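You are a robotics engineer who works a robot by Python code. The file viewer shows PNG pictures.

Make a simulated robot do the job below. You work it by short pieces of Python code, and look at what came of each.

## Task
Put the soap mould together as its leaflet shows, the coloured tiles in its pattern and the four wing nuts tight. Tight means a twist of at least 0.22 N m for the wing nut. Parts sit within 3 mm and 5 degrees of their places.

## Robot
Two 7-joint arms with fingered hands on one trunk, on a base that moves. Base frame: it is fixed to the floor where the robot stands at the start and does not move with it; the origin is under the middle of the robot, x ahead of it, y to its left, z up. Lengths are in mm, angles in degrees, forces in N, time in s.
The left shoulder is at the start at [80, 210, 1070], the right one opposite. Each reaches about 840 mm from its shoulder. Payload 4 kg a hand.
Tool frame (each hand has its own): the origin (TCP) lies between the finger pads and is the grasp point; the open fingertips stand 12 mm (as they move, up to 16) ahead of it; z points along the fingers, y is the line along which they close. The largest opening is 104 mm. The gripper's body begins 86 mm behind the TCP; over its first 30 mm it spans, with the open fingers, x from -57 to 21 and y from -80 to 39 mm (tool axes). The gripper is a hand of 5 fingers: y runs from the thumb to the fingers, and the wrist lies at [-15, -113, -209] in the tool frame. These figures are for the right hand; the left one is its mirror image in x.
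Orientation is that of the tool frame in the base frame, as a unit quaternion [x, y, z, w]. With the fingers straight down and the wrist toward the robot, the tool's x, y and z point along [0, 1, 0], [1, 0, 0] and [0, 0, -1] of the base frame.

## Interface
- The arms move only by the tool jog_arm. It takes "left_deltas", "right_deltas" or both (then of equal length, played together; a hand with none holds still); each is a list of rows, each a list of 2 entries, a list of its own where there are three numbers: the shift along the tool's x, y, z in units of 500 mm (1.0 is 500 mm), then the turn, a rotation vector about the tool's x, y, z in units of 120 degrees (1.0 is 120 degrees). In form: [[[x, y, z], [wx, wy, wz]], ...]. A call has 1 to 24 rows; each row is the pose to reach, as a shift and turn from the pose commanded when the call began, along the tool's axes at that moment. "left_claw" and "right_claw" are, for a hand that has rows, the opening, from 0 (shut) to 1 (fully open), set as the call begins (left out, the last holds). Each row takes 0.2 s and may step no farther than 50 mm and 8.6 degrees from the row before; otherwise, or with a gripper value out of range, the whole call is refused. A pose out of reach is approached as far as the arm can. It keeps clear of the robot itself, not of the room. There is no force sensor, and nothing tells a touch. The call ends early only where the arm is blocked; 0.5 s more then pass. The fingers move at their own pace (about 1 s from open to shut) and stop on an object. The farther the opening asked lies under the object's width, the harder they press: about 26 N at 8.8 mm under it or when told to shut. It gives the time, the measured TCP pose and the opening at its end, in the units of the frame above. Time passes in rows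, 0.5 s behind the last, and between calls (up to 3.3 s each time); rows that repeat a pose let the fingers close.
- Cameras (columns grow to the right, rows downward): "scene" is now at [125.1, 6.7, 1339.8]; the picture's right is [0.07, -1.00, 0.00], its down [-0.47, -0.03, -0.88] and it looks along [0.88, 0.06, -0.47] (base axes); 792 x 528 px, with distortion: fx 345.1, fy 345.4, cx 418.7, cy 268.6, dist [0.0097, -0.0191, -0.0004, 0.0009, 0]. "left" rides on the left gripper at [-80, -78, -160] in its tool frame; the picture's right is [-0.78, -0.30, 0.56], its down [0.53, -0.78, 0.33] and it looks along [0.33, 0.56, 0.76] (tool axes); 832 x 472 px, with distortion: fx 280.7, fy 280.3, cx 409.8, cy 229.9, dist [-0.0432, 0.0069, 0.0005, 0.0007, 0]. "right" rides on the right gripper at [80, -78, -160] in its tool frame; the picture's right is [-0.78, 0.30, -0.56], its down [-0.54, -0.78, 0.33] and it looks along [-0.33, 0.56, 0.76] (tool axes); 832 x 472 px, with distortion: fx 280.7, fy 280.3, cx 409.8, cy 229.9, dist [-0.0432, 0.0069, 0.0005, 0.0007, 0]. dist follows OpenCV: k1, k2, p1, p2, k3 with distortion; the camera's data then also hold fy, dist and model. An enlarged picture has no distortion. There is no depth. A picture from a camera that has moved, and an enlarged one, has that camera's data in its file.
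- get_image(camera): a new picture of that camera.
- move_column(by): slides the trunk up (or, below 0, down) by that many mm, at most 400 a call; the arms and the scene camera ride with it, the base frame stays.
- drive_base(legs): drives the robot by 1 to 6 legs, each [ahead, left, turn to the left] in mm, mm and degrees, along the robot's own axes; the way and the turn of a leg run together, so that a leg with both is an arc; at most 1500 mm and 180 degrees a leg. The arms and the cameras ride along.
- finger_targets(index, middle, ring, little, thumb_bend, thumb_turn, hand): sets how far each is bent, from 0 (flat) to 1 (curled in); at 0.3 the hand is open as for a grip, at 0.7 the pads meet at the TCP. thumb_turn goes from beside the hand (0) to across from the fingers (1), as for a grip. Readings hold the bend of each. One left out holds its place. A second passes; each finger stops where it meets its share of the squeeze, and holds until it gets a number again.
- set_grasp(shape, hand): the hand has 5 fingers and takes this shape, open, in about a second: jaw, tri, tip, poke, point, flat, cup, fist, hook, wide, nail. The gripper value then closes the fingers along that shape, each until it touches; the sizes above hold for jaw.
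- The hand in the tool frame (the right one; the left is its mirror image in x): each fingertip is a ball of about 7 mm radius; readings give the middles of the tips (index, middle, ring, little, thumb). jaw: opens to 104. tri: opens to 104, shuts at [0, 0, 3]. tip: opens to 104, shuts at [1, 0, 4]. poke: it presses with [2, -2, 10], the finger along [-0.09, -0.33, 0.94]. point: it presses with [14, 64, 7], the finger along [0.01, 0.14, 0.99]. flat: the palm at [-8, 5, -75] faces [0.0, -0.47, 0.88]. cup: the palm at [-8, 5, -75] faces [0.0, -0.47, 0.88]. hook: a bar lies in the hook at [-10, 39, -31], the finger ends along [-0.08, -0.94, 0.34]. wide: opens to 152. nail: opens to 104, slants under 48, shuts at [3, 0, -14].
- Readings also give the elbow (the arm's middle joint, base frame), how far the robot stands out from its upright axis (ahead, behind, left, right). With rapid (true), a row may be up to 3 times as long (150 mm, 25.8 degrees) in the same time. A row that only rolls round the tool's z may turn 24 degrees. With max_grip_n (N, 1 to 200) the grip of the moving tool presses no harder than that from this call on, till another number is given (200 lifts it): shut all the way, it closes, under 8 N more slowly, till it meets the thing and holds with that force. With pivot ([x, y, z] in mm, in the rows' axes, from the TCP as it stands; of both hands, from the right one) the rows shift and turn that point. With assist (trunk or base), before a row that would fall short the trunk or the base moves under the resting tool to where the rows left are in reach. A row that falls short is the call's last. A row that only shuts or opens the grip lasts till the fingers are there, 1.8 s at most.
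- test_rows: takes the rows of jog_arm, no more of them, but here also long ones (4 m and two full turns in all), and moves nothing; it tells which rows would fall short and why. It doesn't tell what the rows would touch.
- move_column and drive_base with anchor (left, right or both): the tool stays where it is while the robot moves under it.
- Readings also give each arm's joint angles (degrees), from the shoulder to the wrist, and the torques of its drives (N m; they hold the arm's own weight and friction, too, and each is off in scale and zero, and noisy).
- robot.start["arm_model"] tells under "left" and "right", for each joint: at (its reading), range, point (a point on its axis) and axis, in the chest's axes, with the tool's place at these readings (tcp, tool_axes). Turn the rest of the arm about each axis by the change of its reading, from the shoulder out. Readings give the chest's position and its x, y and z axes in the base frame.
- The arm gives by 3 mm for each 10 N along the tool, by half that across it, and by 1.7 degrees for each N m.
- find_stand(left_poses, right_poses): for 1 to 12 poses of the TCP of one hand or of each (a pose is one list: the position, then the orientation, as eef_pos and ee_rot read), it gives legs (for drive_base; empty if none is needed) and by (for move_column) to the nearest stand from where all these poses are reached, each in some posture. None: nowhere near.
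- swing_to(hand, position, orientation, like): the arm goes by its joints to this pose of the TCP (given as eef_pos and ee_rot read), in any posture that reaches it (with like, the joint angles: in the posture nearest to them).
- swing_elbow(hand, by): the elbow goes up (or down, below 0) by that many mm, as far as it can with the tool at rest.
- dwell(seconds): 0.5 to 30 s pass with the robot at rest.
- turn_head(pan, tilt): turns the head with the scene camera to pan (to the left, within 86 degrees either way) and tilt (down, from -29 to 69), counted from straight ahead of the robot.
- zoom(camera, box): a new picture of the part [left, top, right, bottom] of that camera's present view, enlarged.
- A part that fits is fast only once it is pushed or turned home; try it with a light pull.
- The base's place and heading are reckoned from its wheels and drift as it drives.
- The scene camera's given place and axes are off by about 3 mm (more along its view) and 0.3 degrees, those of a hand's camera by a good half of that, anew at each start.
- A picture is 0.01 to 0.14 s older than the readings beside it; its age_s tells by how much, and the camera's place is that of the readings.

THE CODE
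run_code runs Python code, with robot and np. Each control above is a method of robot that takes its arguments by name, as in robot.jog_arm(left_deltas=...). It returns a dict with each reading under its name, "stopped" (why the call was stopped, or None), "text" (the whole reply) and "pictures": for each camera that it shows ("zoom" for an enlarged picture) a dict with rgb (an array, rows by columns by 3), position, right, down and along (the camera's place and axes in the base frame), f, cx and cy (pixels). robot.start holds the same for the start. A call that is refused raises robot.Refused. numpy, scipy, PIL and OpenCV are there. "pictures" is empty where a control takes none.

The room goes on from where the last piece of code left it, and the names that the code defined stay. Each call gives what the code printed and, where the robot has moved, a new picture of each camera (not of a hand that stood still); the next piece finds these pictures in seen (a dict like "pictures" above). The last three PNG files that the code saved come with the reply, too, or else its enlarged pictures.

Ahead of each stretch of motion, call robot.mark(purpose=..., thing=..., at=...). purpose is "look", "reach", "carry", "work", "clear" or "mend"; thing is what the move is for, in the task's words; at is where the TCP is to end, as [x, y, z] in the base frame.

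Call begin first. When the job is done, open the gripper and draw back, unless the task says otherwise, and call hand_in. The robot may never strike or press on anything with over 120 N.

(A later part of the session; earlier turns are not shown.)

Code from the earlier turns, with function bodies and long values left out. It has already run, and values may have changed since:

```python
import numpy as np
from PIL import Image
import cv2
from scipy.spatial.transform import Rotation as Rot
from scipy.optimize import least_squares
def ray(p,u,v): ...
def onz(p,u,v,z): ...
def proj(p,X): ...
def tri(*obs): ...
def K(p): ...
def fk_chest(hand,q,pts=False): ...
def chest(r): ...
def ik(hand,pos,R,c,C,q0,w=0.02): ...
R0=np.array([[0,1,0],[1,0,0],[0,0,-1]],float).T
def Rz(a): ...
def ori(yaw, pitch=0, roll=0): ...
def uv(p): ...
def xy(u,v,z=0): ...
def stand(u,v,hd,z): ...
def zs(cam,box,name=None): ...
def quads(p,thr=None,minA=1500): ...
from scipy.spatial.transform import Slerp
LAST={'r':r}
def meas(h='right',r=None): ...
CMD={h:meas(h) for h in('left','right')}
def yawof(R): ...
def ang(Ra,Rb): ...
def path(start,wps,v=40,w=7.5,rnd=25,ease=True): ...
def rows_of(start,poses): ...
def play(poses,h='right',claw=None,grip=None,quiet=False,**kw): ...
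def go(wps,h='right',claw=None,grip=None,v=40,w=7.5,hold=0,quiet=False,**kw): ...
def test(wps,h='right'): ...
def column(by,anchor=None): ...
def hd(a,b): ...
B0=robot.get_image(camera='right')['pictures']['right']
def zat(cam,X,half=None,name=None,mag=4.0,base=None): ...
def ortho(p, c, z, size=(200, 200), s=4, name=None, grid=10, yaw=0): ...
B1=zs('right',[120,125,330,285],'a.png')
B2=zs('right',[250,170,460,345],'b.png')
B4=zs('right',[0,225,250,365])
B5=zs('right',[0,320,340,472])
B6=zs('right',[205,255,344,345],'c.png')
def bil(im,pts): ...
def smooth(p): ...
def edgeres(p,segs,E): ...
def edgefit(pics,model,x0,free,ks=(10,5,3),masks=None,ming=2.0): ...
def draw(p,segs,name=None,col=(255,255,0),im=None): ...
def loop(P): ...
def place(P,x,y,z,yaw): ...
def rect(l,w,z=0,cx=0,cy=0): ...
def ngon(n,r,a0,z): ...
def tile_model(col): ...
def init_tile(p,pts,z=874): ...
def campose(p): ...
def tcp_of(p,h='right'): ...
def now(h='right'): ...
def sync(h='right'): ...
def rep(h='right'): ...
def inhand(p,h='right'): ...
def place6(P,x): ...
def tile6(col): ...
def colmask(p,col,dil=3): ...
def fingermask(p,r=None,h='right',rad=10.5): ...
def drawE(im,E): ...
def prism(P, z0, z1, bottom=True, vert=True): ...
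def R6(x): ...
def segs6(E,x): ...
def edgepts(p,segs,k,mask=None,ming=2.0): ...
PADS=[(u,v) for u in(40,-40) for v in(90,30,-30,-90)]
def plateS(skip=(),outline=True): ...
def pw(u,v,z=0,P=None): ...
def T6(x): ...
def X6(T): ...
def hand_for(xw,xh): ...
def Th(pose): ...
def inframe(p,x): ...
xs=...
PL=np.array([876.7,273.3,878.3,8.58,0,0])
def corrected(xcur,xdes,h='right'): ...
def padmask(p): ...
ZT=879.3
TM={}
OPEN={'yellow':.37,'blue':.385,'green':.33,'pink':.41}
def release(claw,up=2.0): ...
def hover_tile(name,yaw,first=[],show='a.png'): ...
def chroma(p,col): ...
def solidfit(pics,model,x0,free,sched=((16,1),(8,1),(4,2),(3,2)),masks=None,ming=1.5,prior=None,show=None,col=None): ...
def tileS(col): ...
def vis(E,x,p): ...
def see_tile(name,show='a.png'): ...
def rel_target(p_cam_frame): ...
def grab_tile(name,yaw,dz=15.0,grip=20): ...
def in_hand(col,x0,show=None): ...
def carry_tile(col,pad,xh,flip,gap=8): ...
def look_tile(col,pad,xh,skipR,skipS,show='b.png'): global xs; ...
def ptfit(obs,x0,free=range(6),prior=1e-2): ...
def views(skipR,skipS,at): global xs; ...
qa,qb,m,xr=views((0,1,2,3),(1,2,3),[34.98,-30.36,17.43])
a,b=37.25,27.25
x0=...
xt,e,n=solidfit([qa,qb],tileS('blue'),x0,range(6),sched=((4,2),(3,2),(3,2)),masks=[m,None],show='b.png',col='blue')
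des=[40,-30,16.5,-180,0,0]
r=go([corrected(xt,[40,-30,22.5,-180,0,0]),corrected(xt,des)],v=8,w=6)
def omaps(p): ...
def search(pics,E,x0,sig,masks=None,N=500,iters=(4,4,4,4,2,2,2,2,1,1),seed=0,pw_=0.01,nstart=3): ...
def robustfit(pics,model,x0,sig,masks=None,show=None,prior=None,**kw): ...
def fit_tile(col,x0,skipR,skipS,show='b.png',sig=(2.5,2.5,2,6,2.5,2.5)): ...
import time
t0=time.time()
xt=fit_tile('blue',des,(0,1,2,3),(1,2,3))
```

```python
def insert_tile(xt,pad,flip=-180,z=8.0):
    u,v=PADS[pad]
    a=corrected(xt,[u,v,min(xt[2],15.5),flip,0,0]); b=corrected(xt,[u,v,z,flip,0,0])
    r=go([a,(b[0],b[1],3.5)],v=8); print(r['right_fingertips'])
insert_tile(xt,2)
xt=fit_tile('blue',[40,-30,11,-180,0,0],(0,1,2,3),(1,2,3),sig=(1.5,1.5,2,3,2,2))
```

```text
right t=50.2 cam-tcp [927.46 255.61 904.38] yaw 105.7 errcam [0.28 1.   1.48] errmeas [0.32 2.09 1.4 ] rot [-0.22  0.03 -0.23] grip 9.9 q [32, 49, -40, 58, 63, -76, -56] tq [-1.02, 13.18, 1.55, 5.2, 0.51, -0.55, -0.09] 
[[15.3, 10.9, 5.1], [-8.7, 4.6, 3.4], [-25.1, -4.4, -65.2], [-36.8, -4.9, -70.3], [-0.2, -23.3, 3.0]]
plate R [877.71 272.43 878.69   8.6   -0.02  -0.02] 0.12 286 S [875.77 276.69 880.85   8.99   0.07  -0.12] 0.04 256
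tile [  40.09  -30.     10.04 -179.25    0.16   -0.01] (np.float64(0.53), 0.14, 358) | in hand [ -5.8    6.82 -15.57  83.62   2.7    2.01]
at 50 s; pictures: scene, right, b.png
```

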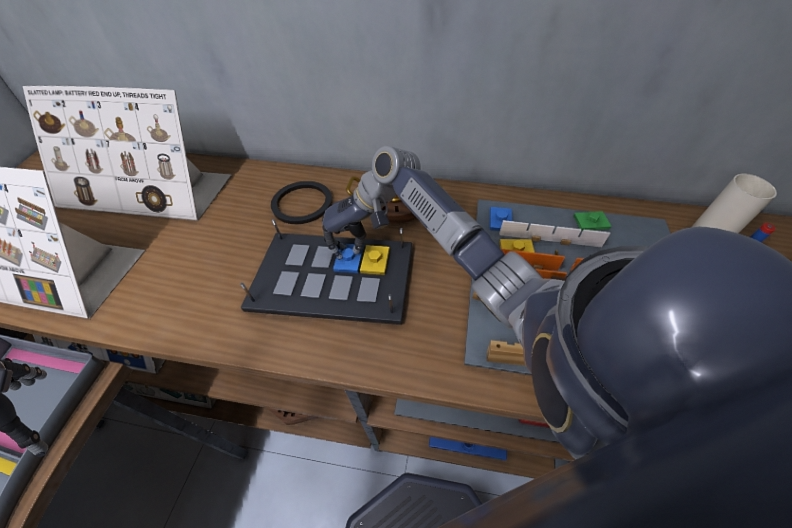

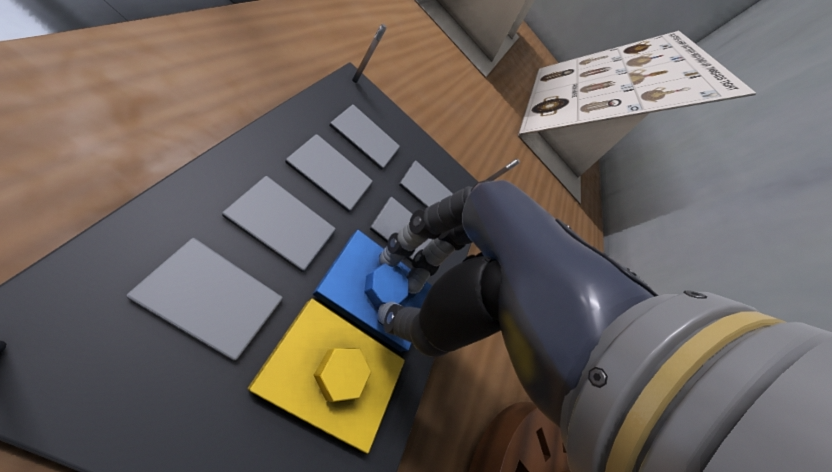

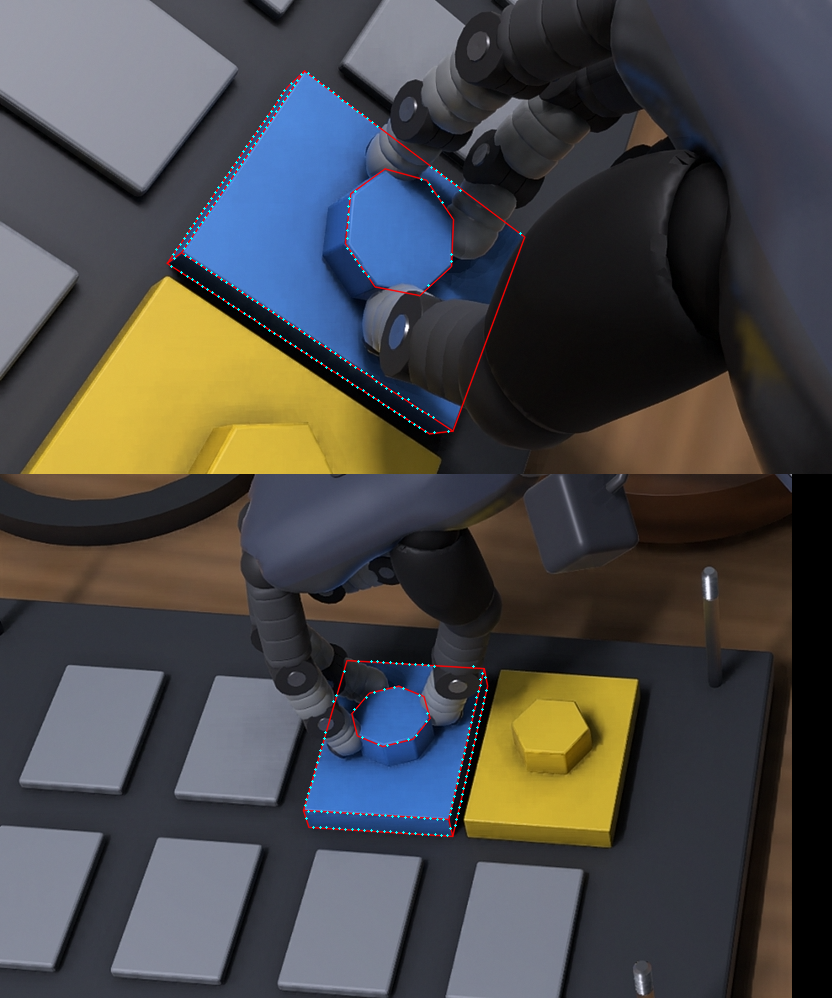

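```python
qa,qb,m,xr=views((0,1,2,3),(1,2,3),xt)
Tph=np.linalg.inv(T6(xr))@Th(now())
ims=[qa['rgb'].copy(),qb['rgb'].copy()]
for i in(0,1,4):
    t=R0@np.array(LAST['r']['right_fingertips'][i]); X=Tph[:3,:3]@t+Tph[:3,3]; print(i,X)
    for q_,im in zip((qa,qb),ims):
        c=proj(q_,X)[0]; rad=7*q_['f']/((X-q_['position'])@q_['along']); cv2.circle(im,(int(c[0]*16),int(c[1]*16)),int(rad*16),(0,255,0),1,cv2.LINE_AA,4)
Image.fromarray(ims[0][80:400,280:600]).resize((960,960),Image.BICUBIC).save('a.png');Image.fromarray(ims[1][170:330,290:500]).resize((1050,800),Image.BICUBIC).save('b.png')
```

```text
plate R [877.71 272.43 878.69   8.6   -0.02  -0.02] 0.11 286 S [875.77 276.69 880.84   8.99   0.07  -0.12] 0.04 256
0 [ 29.98 -14.97  21.55]
1 [ 54.62 -18.28  22.23]
4 [ 49.67 -47.01  21.54]
at 50 s; pictures: a.png, b.png
```

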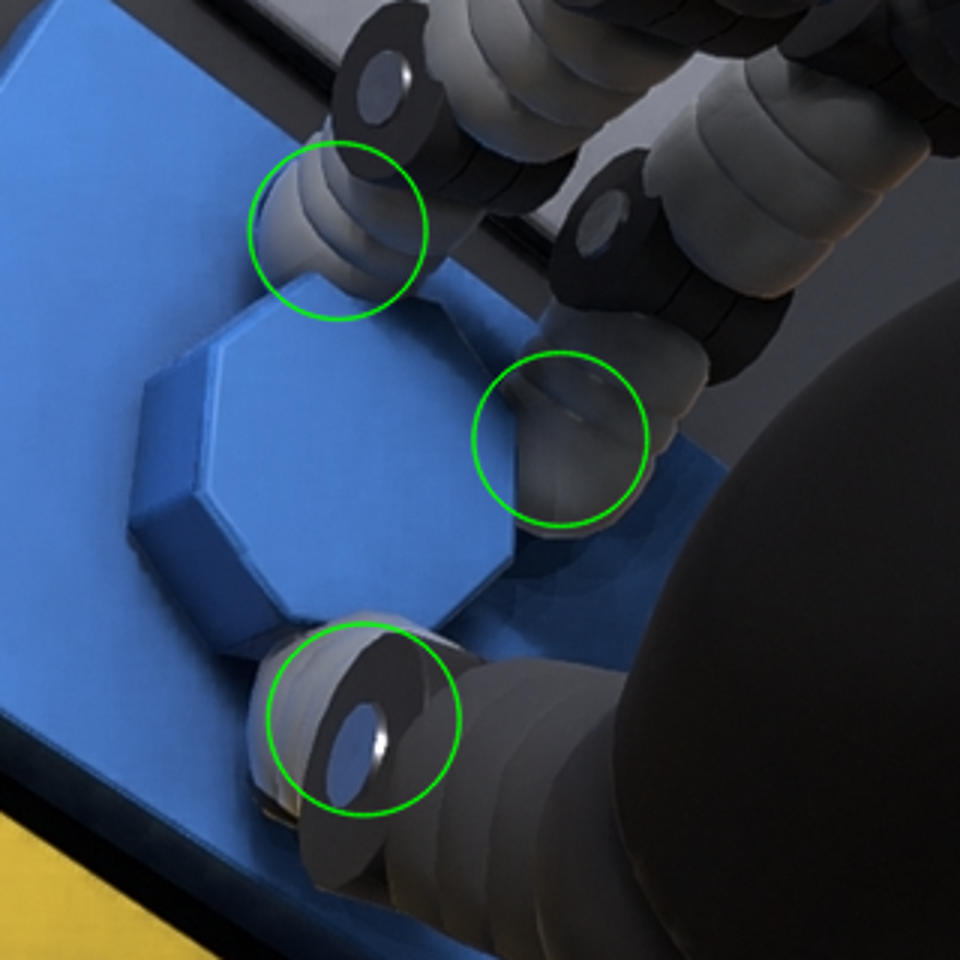

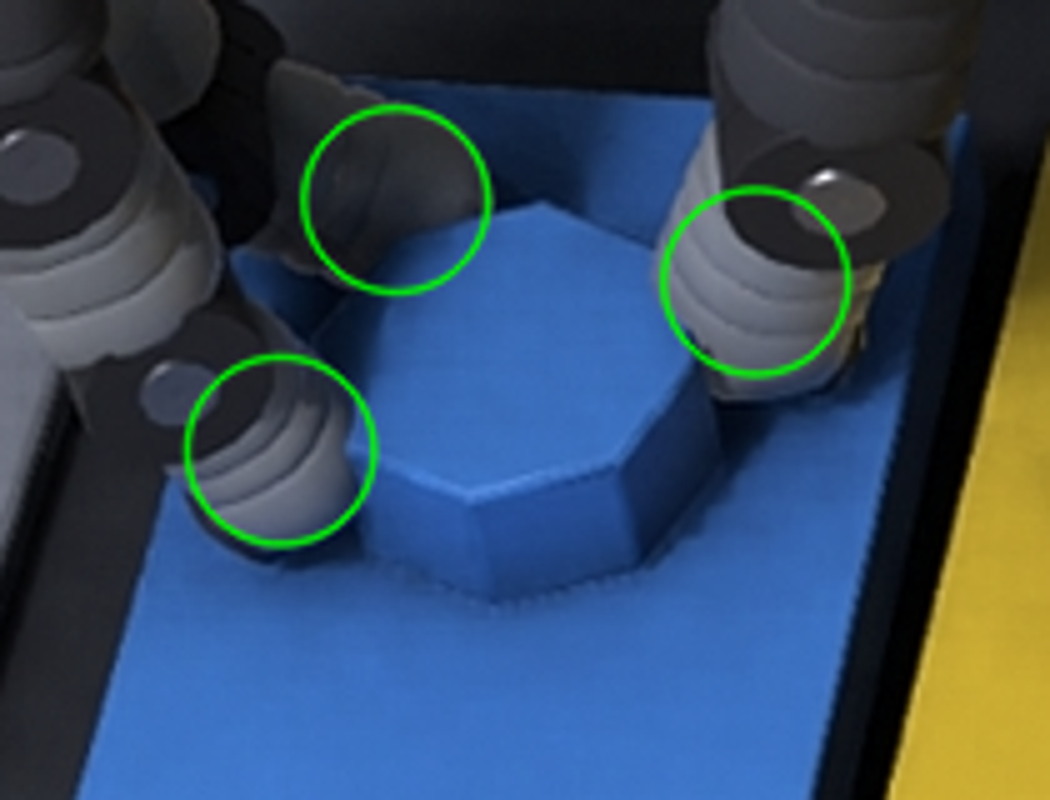

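```python
PIT=-4
def hover_tile(name,yaw,show='a.png',zt=978):
    col=name[:-1]; x=TM[name]; p=np.array([x[0],x[1],ZT+14.5+22])+[0.5,.5,-1]; R=ori(yaw,PIT)
    robot.mark(purpose='reach',thing=col+' tile',at=[round(x[0]),round(x[1]),893])
    c,Rc=CMD['right']; sl=Slerp([0,1],Rot.from_matrix([Rc,R]))
    go([(c+[0,0,25],Rc,25),(np.r_[c[:2]+.06*(p-c)[:2],zt],sl(.08).as_matrix()),(np.r_[p[:2]+.08*(c-p)[:2],zt-8],sl(.95).as_matrix()),(p+[0,0,15],R),(p,R,25)],v=48,w=8.3,claw=OPEN[col])
    return see_tile(name,show)
def see_tile(name,show='a.png',sig=(2,2,1.5,1,0,0)):
    col=name[:-1]; x=TM[name].copy()
    P=zat('right',x[:3],mag=3); m=fingermask(P,rad=7.5)
    x,e=robustfit([P],tileS(col),x,sig,[m],show,nstart=2)
    TM[name]=x; print(name,x,e); return x
def grab_tile(name,yaw,dz=14.6,grip=12):
    x=TM[name]; p=rel_target([x[0],x[1],x[2]+dz]); R=ori(yaw,PIT)
    go([(p+[0,0,14],R,12),(p,R,8)])
    xx=see_tile(name,None,(1.5,1.5,1.5,.5,0,0))
    xh=X6(np.linalg.inv(Th(now()))@T6(xx)); d=now()[0]-xx[:3]; print('before closing, in hand',xh,d)
    if np.hypot(*d[:2])>3.5 or abs(d[2]-dz)>1.5: raise RuntimeError('off')
    r=play([CMD['right']],claw=0,grip=grip); print(r['right_fingertips'])
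    return in_hand(name[:-1],xh,'c.png')
def in_hand(col,x0,show=None,sig=(3,3,1.5,6,2,2)):
    P=zat('right',now()[0]+[0,0,-10],mag=3); q=inhand(P); m=fingermask(P,rad=7.5)
    x,e=robustfit([q],tileS(col),x0,sig,[m],show,prior=[.05,.05,.3,.05,.2,.2])
    print('in hand',x,e); return x
robot.mark(purpose='clear',thing='blue tile',at=[927,255,975])
release(.42,1.5)
x=hover_tile('green1',TM['green1'][3]-135)
xh=grab_tile('green1',x[3]-135)
```

```text
right t=56.2 cam-tcp [1193.71 -299.73  914.28] yaw -26.2 errcam [ 0.65  0.53 -0.52] errmeas [-0.05 -0.24 -0.3 ] rot [ 0.03 -0.19  0.13] grip 32.6 q [73, 55, -24, 46, 8, -66, 21] tq [-0.49, 17.92, 1.2, 6.46, -0.43, 0.53, 0.08] 
green1 [1191.6  -300.64  877.55  108.57   -0.     -0.  ] (np.float64(0.53), 0.23, 178)
right t=57.2 cam-tcp [1191.7  -301.21  895.26] yaw -26.1 errcam [ 0.75 -0.03  2.59] errmeas [-0.45 -0.32 -0.07] rot [ 0.01 -0.32  0.34] grip 32.6 q [73, 53, -24, 44, 7, -64, 22] tq [-0.22, 15.32, 1.03, 5.23, -0.31, 0.4, 0.01] 
green1 [1192.51 -301.65  878.73  108.69   -0.     -0.  ] (np.float64(0.49), 0.22, 179)
before closing, in hand [  1.98  -0.08 -16.44 134.71  -2.53   2.73] [-0.81  0.43 16.53]
Traceback (most recent call last):
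  File "code41", line 29, in <module>
    xh=grab_tile('green1',x[3]-135)
  File "code41", line 19, in grab_tile
    if np.hypot(*d[:2])>3.5 or abs(d[2]-dz)>1.5: raise RuntimeError('off')
                                                 ^^^^^^^^^^^^^^^^^^^^^^^^^
RuntimeError: off
at 57 s; pictures: scene, right, a.png
```

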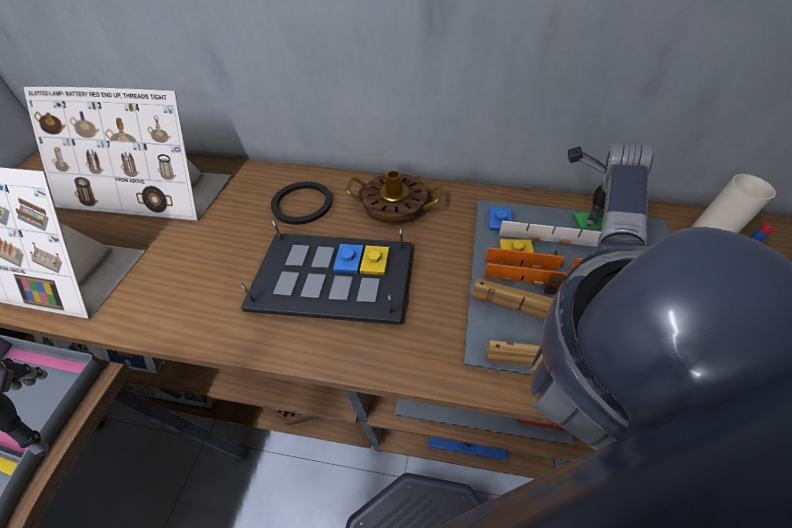

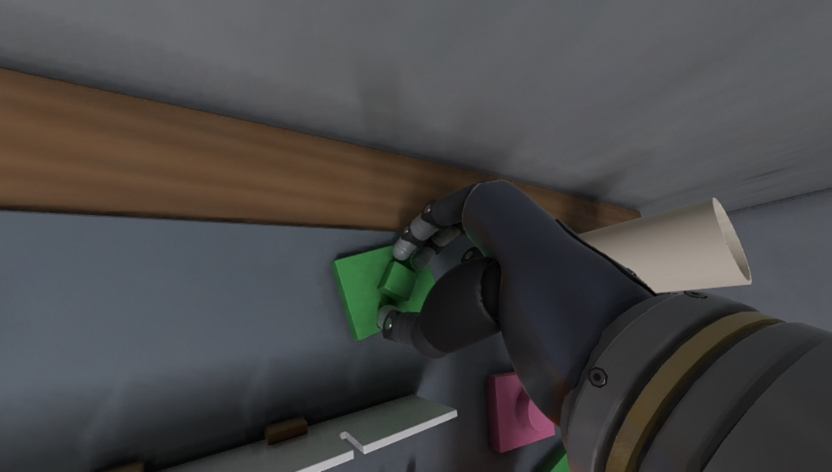

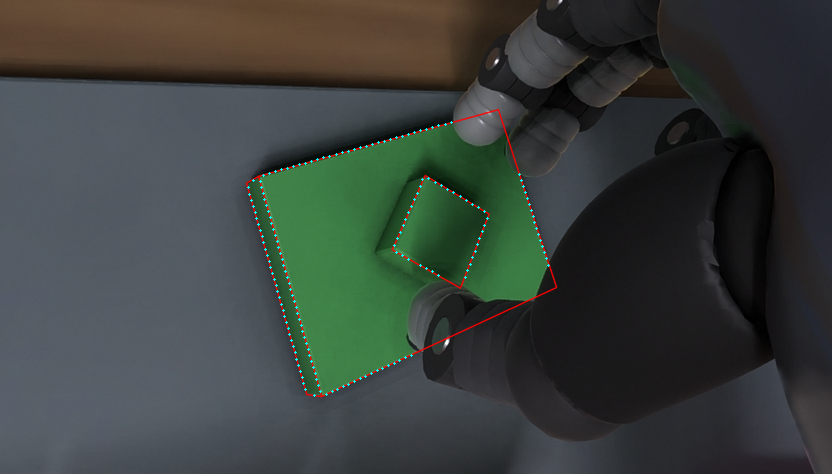

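```python
r=go([(CMD['right'][0]+[0.6,-.3,-1.5],None)])
xx=see_tile('green1','a.png',(1.5,1.5,1.5,.5,0,0)); print(now()[0]-xx[:3],r['right_fingertips'])
P=zat('right',xx[:3]+[0,0,8],mag=6,name='b.png')
```

```text
right t=57.7 cam-tcp [1191.43 -301.38  894.51] yaw -26.2 errcam [-0.11  0.1   3.34] errmeas [-2.25  0.68  1.33] rot [-0.2  -0.48  0.21] grip 34.1 q [72, 53, -24, 44, 7, -63, 22] tq [-0.54, 14.88, 0.94, 4.71, -0.26, 0.4, 0.06] 
green1 [1191.96 -301.35  878.54  108.57   -0.     -0.  ] (np.float64(0.49), 0.24, 179)
[-0.53 -0.03 15.97] [[8.7, 22.7, 4.1], [-7.4, 24.6, 3.9], [-25.1, -7.1, -56.1], [-36.9, -8.0, -61.5], [-0.3, -25.7, 2.2]]
at 58 s; pictures: scene, a.png, b.png
```

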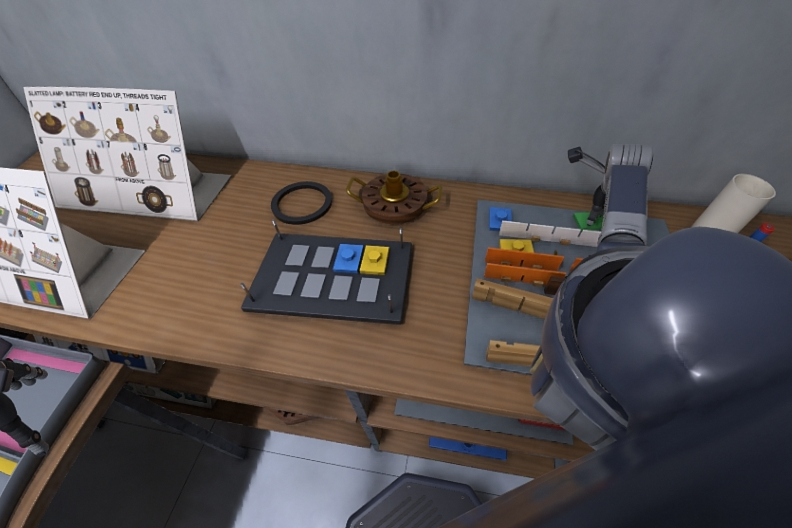

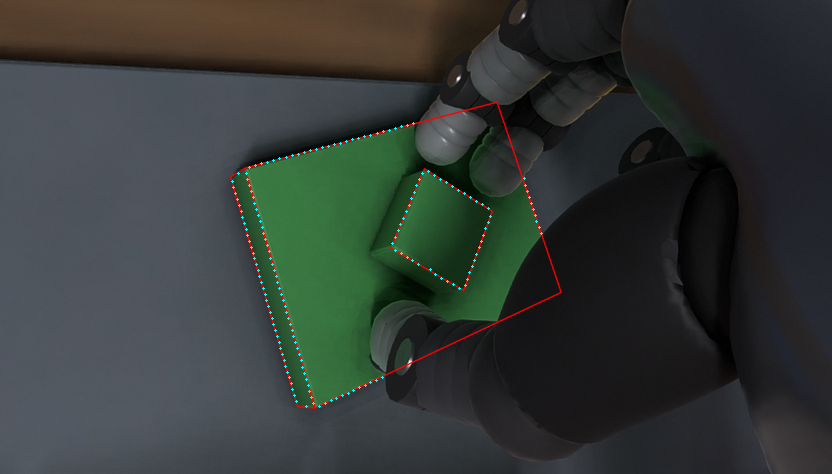

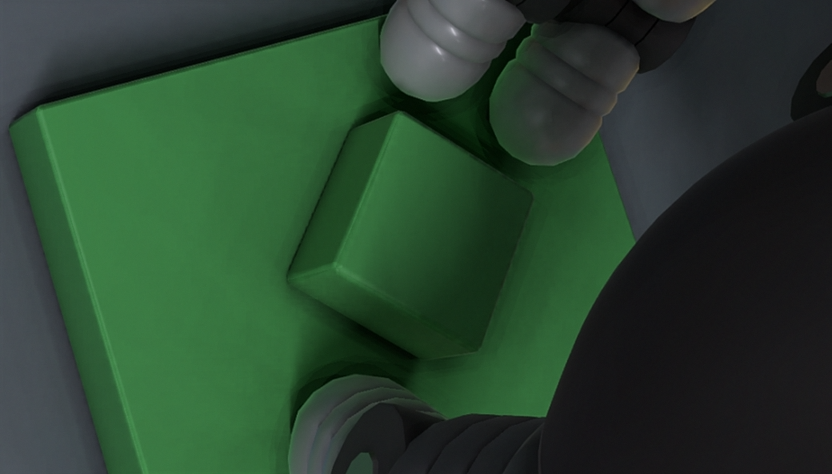

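```python
xh=X6(np.linalg.inv(Th(now()))@T6(xx))
c=CMD['right']
r=play([(c[0]+[0,0,2.8],c[1])]*3,claw=0,grip=12); print(r['right_fingertips'])
xh=in_hand('green',xh,'c.png')
```

```text
right t=58.8 cam-tcp [1191.69 -300.84  894.48] yaw -26.1 errcam [0.14 0.64 0.51] errmeas [-0.95  0.98 -0.67] rot [ 0.05 -0.04  0.27] grip 18.8 q [72, 53, -23, 44, 7, -64, 21] tq [-0.1, 17.77, 1.08, 6.17, -0.39, 0.59, 0.07] 
[[8.6, 15.2, 4.2], [-9.0, 16.8, 3.4], [-25.1, -7.1, -56.1], [-36.9, -8.0, -61.5], [-0.1, -19.1, 3.1]]
in hand [ -0.98  -0.19 -16.74 135.47  -2.72   2.95] (np.float64(0.45), 0.23, 166)
at 59 s; pictures: scene, right, c.png
```

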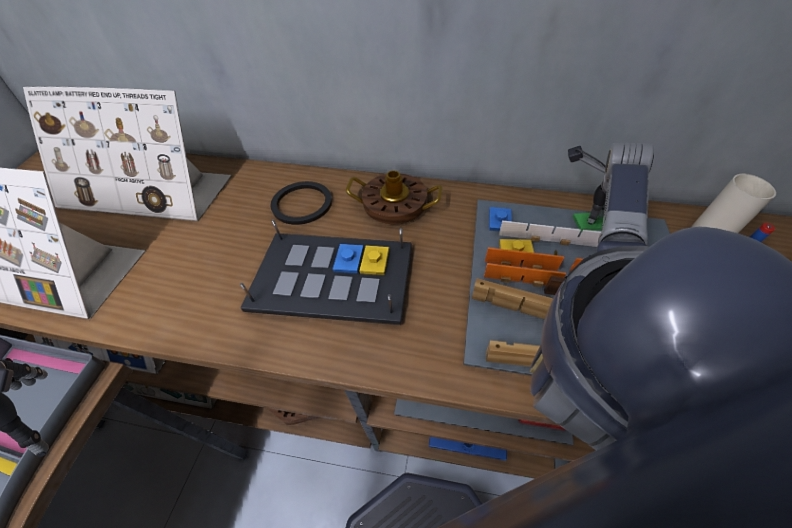

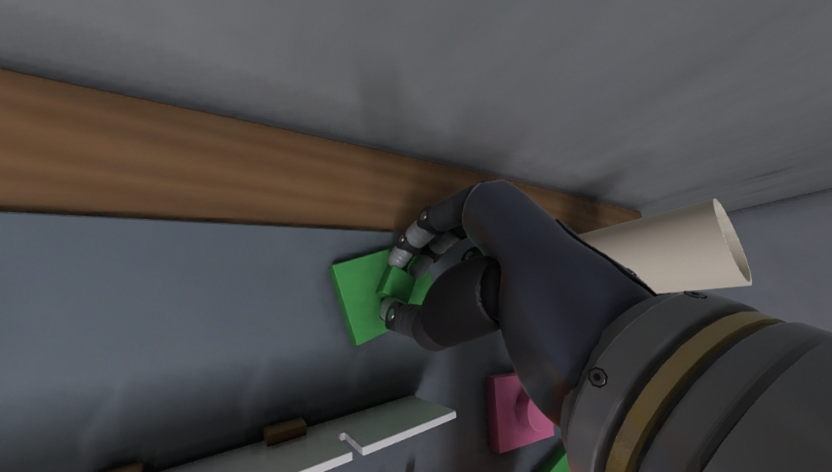

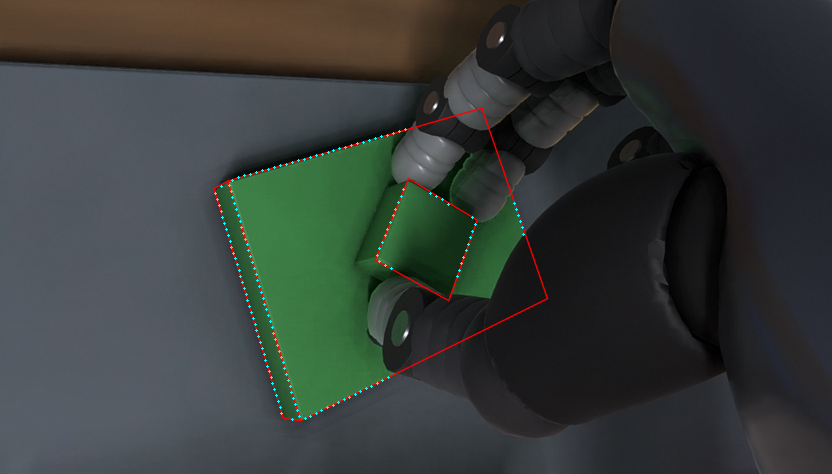

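```python
OFFP=np.array([1.0,-1.0,-1.2])
def carry_tile(col,pad,xh,flip,gap=8):
    u,v=PADS[pad]
    p,R=hand_for(np.r_[pw(u,v,4+gap+10.3),PL[3]+flip,0,0],xh); p=p+OFFP
    c,Rc=CMD['right']; y0=yawof(Rc); y1=yawof(R); print('yaw',y0,'->',y1)
    robot.mark(purpose='carry',thing=col+' tile',at=[round(p[0]),round(p[1]),905])
    f=lambda s,z:(np.r_[c[:2]+s*(p-c)[:2],z],ori(y0+(y1-y0)*s,PIT))
    r=go([(c+[0,0,12],Rc,12),(c+[0,0,55],Rc,35),f(.08,982),f(.5,995),(f(.93,985)[0],R),(p+[0,0,30],R),(p,R,25)],v=48,w=8.3); print(r['right_fingertips'])
    xh=in_hand(col,xh,'c.png')
    return X6(np.linalg.inv(T6(PL))@Th(now())@T6(xh))
x0=carry_tile('green',1,xh,180,gap=6); print(x0)
```

```text
yaw -26.42803761977311 -> 53.04154992517123
right t=63.8 cam-tcp [914.58 311.31 914.11] yaw 52.9 errcam [0.63 1.58 0.08] errmeas [-1.15 -0.14  1.07] rot [-0.   -0.03 -0.18] grip 16.3 q [20, 47, -44, 68, 22, -72, 18] tq [-0.01, 15.01, 2.9, 5.53, -0.3, 0.7, 0.0] 
[[8.6, 15.2, 4.2], [-9.2, 14.7, 3.3], [-24.4, -5.0, -65.3], [-36.6, -6.1, -71.5], [-0.3, -15.9, 3.6]]
in hand [  0.51  -0.08 -16.12 134.28  -1.23   1.03] (np.float64(0.46), 0.15, 160)
[ 42.73  31.47  19.69 178.54   1.55  -1.84]
at 64 s; pictures: scene, right, c.png
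```

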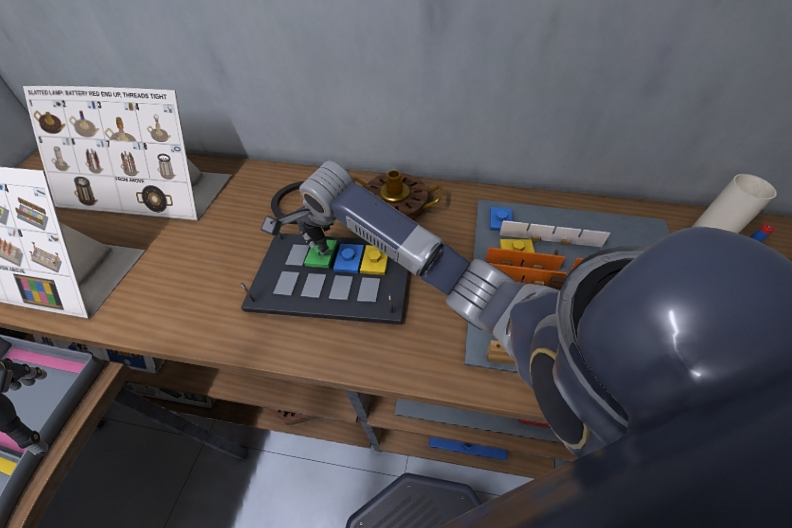

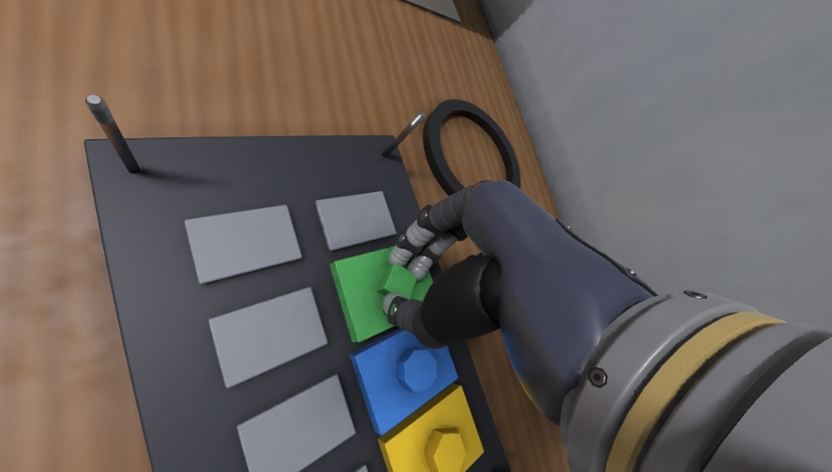

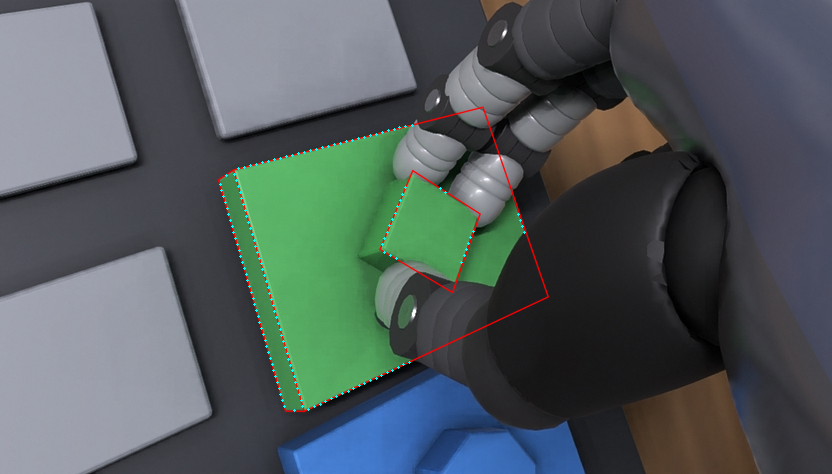

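```python
xt=fit_tile('green',x0,(1,2,3,7),(0,1,2,3),sig=(1.5,1.5,1.5,2,1.5,1.5))
def flipof(x): return round(x[3]/180)*180
insert_tile(xt,1,flipof(xt),z=7.5)
xt=fit_tile('green',[40,30,11,180,0,0],(1,2,3,7),(0,1,2,3),sig=(1.5,1.5,2,3,2,2))
```

```text
plate R [878.24 272.85 877.76   8.52  -0.01  -0.09] 0.09 297 S [875.8  276.73 880.7    9.03   0.11  -0.13] 0.04 211
tile [ 41.22  32.21  20.27 178.53   1.89  -1.91] (np.float64(0.47), 0.21, 301) | in hand [  0.49  -0.03 -16.02 134.21  -0.89   1.05]
right t=65.1 cam-tcp [912.45 307.8  905.17] yaw 54.7 errcam [-0.23  0.98  3.95] errmeas [-1.27  1.48  2.27] rot [0.16 0.   0.18] grip 16.5 q [22, 44, -45, 71, 21, -68, 16] tq [-0.87, 12.2, 2.0, 4.03, -0.09, 0.26, -0.03] 
[[8.6, 15.2, 4.2], [-9.2, 14.7, 3.3], [-24.4, -5.0, -65.3], [-36.6, -6.1, -71.5], [-0.3, -15.9, 3.6]]
plate R [877.57 272.6  879.31   8.61   0.12  -0.07] 0.11 301 S [875.76 276.64 880.82   9.02   0.13  -0.13] 0.05 210
tile [ 39.92  29.56  10.31 180.01   0.27   0.38] (np.float64(0.47), 0.21, 275) | in hand [  0.39  -0.19 -15.44 133.95  -0.59   1.39]
at 65 s; pictures: scene, right, b.png
```

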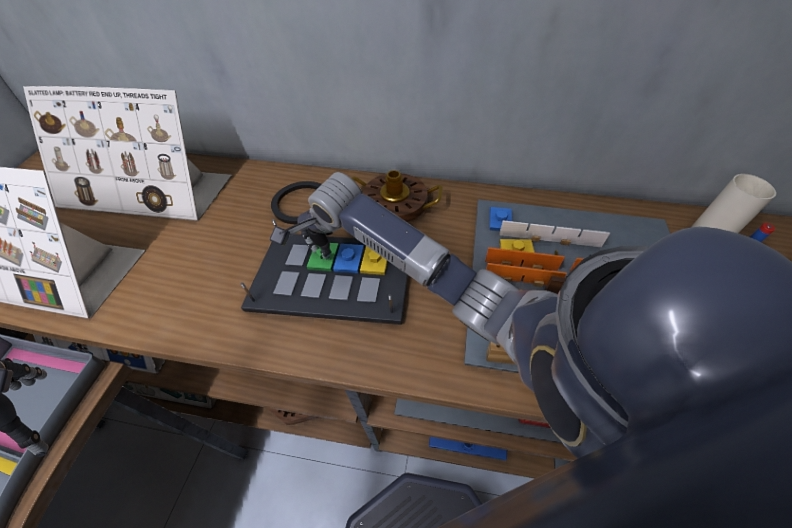

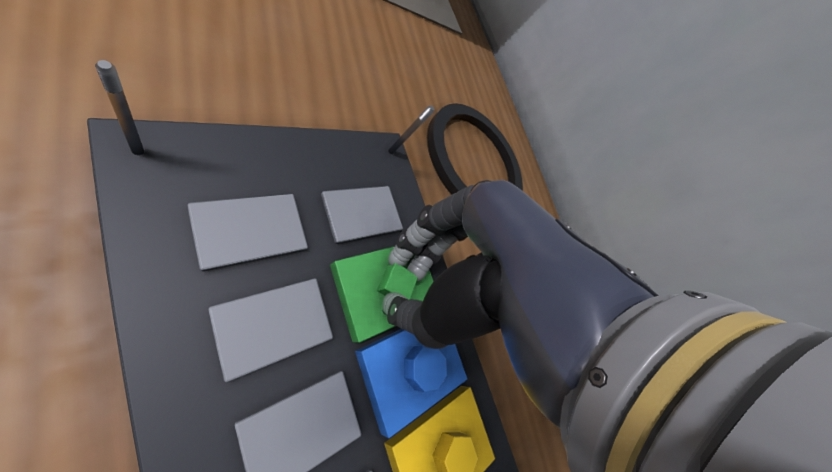

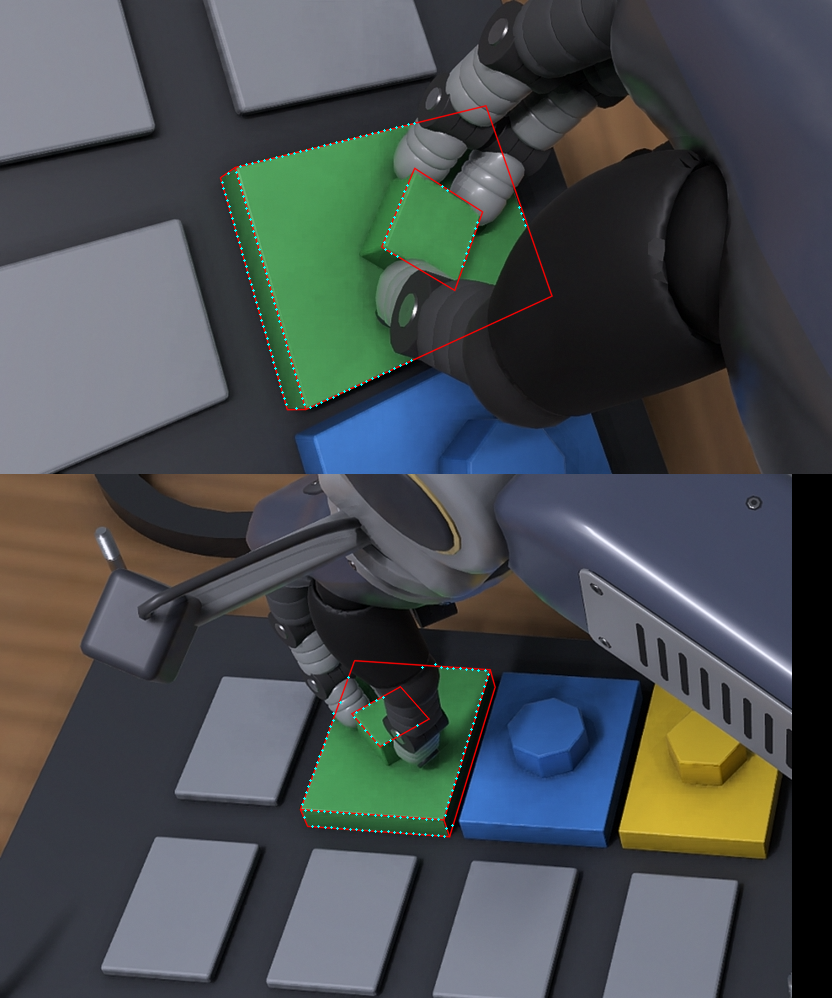

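```python
Image.fromarray(B4['rgb']).save('a.png');Image.fromarray(B5['rgb']).save('b.png')
G1=zs('scene',[460,195,620,310],'c.png')
```

```text
at 65 s; pictures: a.png, b.png, c.png
```

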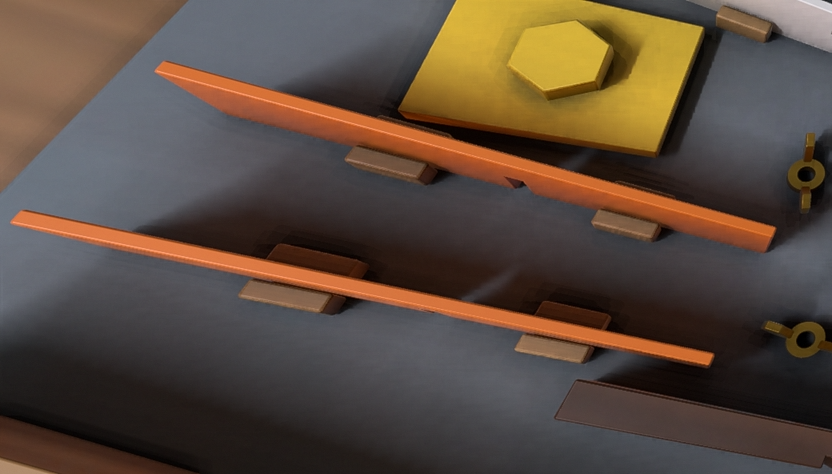

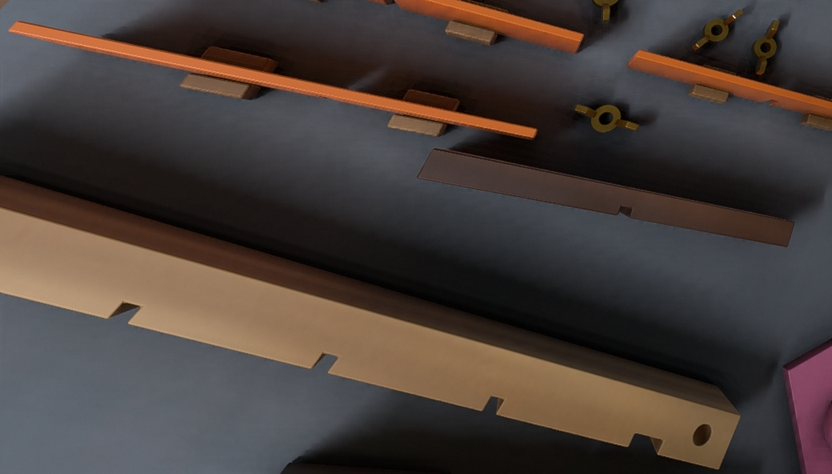

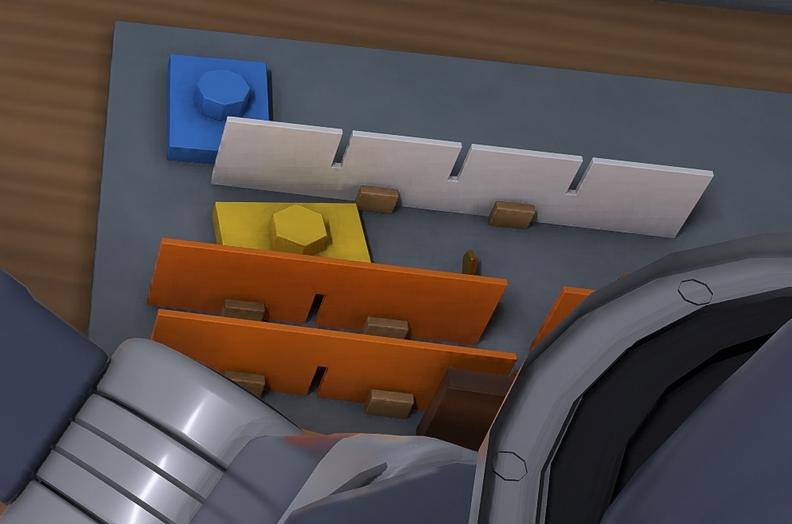

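```python
for n,o in [('o1 L',[(G1,162,240),(B4,160,66)]),('o1 R',[(G1,507,281),(B4,774,232)]),('o2 L',[(G1,158,311),(B4,16,217)]),('o2 R',[(G1,515,356),(B4,712,359)]),('white L',[(G1,227,119),(B1,179,170)]),('white R',[(G1,713,172),(B1,765,394)]),('blue knob',[(G1,222,89),(B1,270,107)]),('yel knob',[(G1,299,218),(B1,245,334)]),('o3 L',[(G1,564,289),(B2,151,361)])]:
    print(n,tri(*o))
print('white bottom',[onz(G1,*v,867) for v in [(212,183),(675,237)]],'o1 bottom',[onz(G1,*v,867) for v in [(147,303),(480,343)]])
MAP={}
for n,p,a,b,z in [('o1',B4,(160,66),(774,232),916),('o2',B4,(16,217),(712,359),916),('white',B1,(179,170),(765,394),916),('endA',B5,(426,163),(790,234),918)]:
    A,B=onz(p,*a,z),onz(p,*b,z); MAP[n]=(A,B); print(n,A,B,hd(A,B))
A=onz(B2,151,361,916);B=onz(B2,468,443,916); print('o3',A,B,hd(A,B)); MAP['o3']=(A,A+(B-A)/np.linalg.norm(B-A)*170)
print(MAP['o3'])
for v in [(252,119),(500,200),(611,237),(250,399)]: print('nut',onz(B6,*v,877))
ortho(B0,(1020,-280),916,size=(520,480),s=2,name='a.png');
```

```text
o1 L (array([1002.37,  -52.17,  913.4 ]), [2.4, 2.4])
o1 R (array([1014.97, -215.72,  916.42]), [2.8, 2.8])
o2 L (array([956.93, -56.03, 914.02]), [2.5, 2.5])
o2 R (array([ 970.25, -219.38,  915.78]), [2.9, 2.9])
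white L (array([1095.69,  -74.92,  911.86]), [2.9, 2.9])
white R (array([1111.1 , -315.76,  920.29]), [3.1, 3.1])
blue knob (array([1148.47,  -71.72,  884.73]), [2.4, 2.4])
yel knob (array([1052.75, -120.44,  892.94]), [3.7, 3.7])
o3 L (array([1016.73, -242.27,  916.42]), [3.0, 3.0])
white bottom [array([1095.07,  -73.75,  867.  ]), array([1116.31, -316.06,  867.  ])] o1 bottom [array([1002.23,  -50.4 ,  867.  ]), array([1017.69, -216.08,  867.  ])]
o1 [1000.8   -55.68  916.  ] [1013.87 -218.29  916.  ] (np.float64(-85.40253576603622), np.float64(163.1398806860942))
o2 [955.77 -59.33 916.  ] [ 969.15 -222.03  916.  ] (np.float64(-85.29670910008419), np.float64(163.25407131281264))
white [1092.33  -79.21  916.  ] [1111.94 -319.81  916.  ] (np.float64(-85.3400445488677), np.float64(241.40574430832635))
endA [ 947.47 -191.32  918.  ] [ 957.47 -353.2   918.  ] (np.float64(-86.46652959634967), np.float64(162.1908853136955))
o3 [1015.65 -245.09  916.  ] [1029.94 -401.84  916.  ] (np.float64(-84.7914489535922), np.float64(157.40290902094978))
(array([1015.65, -245.09,  916.  ]), array([1031.09, -414.38,  916.  ]))
nut [1045.17 -216.68  877.  ]
nut [1048.66 -279.44  877.  ]
nut [1050.2  -310.64  877.  ]
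nut [ 985.84 -247.6   877.  ]
at 65 s; pictures: a.png
```

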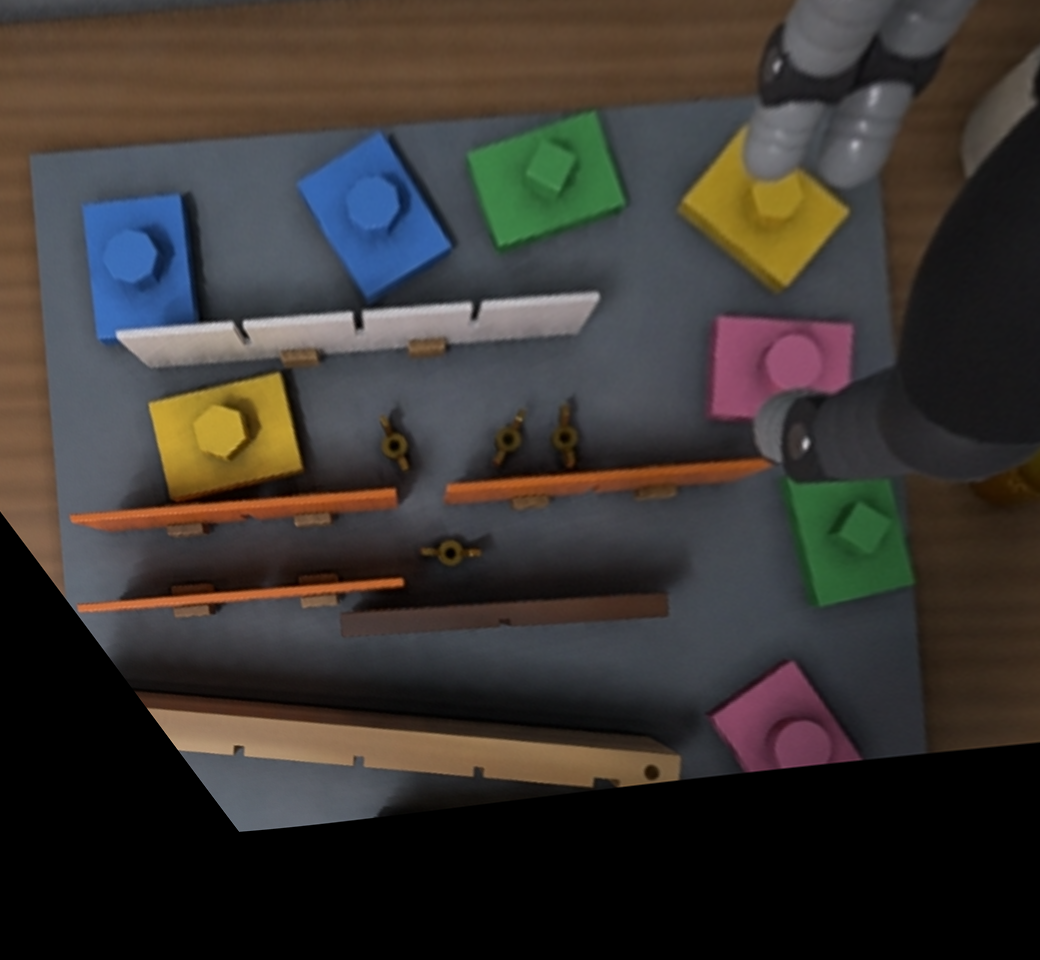

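```python
def grab_tile(name,yaw,dz=17.0,grip=12):
    x=TM[name]; p=rel_target([x[0],x[1],x[2]+dz]); R=ori(yaw,PIT)
    go([(p+[0,0,12],R,12),(p,R,8)])
    xx=see_tile(name,None,(1.5,1.5,1.5,.5,0,0))
    xh=X6(np.linalg.inv(Th(now()))@T6(xx)); d=now()[0]-xx[:3]; print('before closing, in hand',xh,d)
    if np.hypot(*d[:2])>3.5 or abs(d[2]-dz)>2.5: raise RuntimeError('off')
    c=CMD['right']; corr=np.array([0,0,dz])-d; corr[2]=min(corr[2],1)
    r=play([(c[0]+corr*[.8,.8,.6],c[1])]*3,claw=0,grip=grip); print(r['right_fingertips'])
    return in_hand(name[:-1],xh,'c.png')
robot.mark(purpose='clear',thing='green tile',at=[912,308,975])
release(.41,3)
x=hover_tile('pink1',-50)
xh=grab_tile('pink1',-50)
```

```text
right t=71.2 cam-tcp [1087.3  -431.75  914.4 ] yaw -50.0 errcam [-0.25 -1.28 -0.4 ] errmeas [ 0.15 -0.32  0.  ] rot [ 0.05 -0.22  0.01] grip 42.7 q [86, 45, -17, 63, -3, -76, 29] tq [-0.18, 16.22, 0.87, 6.43, -0.4, 0.51, 0.04] 
pink1 [1087.42 -432.21  877.08   86.49    0.     -0.  ] (np.float64(0.58), 0.23, 180)
right t=72.3 cam-tcp [1088.19 -429.81  895.03] yaw -50.0 errcam [0.52 1.13 0.54] errmeas [-2.17 -0.26 -0.09] rot [-0.01 -0.13 -0.02] grip 42.7 q [86, 43, -17, 61, -4, -73, 29] tq [-0.13, 16.05, 0.86, 6.07, -0.43, 0.66, 0.04] 
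pink1 [1087.46 -430.39  878.33   86.48    0.      0.  ] (np.float64(0.45), 0.31, 156)
before closing, in hand [  1.12  -0.96 -16.66 136.43  -2.63   2.9 ] [ 0.73  0.58 16.7 ]
right t=74.0 cam-tcp [1086.29 -431.52  894.82] yaw -49.9 errcam [-0.8  -0.12  0.15] errmeas [-0.89 -0.7  -0.57] rot [-0.01 -0.15  0.05] grip 20.4 q [86, 43, -17, 61, -4, -73, 29] tq [-0.33, 15.38, 0.81, 6.22, -0.43, 0.58, 0.05] 
[[9.5, 18.1, 4.6], [-7.8, 16.9, 4.8], [-25.4, -6.7, -61.4], [-36.2, -7.5, -67.2], [-0.3, -20.4, 3.1]]
in hand [  0.24   0.3  -16.87 136.86  -3.13   3.55] (np.float64(0.45), 0.17, 148)
at 74 s; pictures: scene, right, a.png, c.png
```

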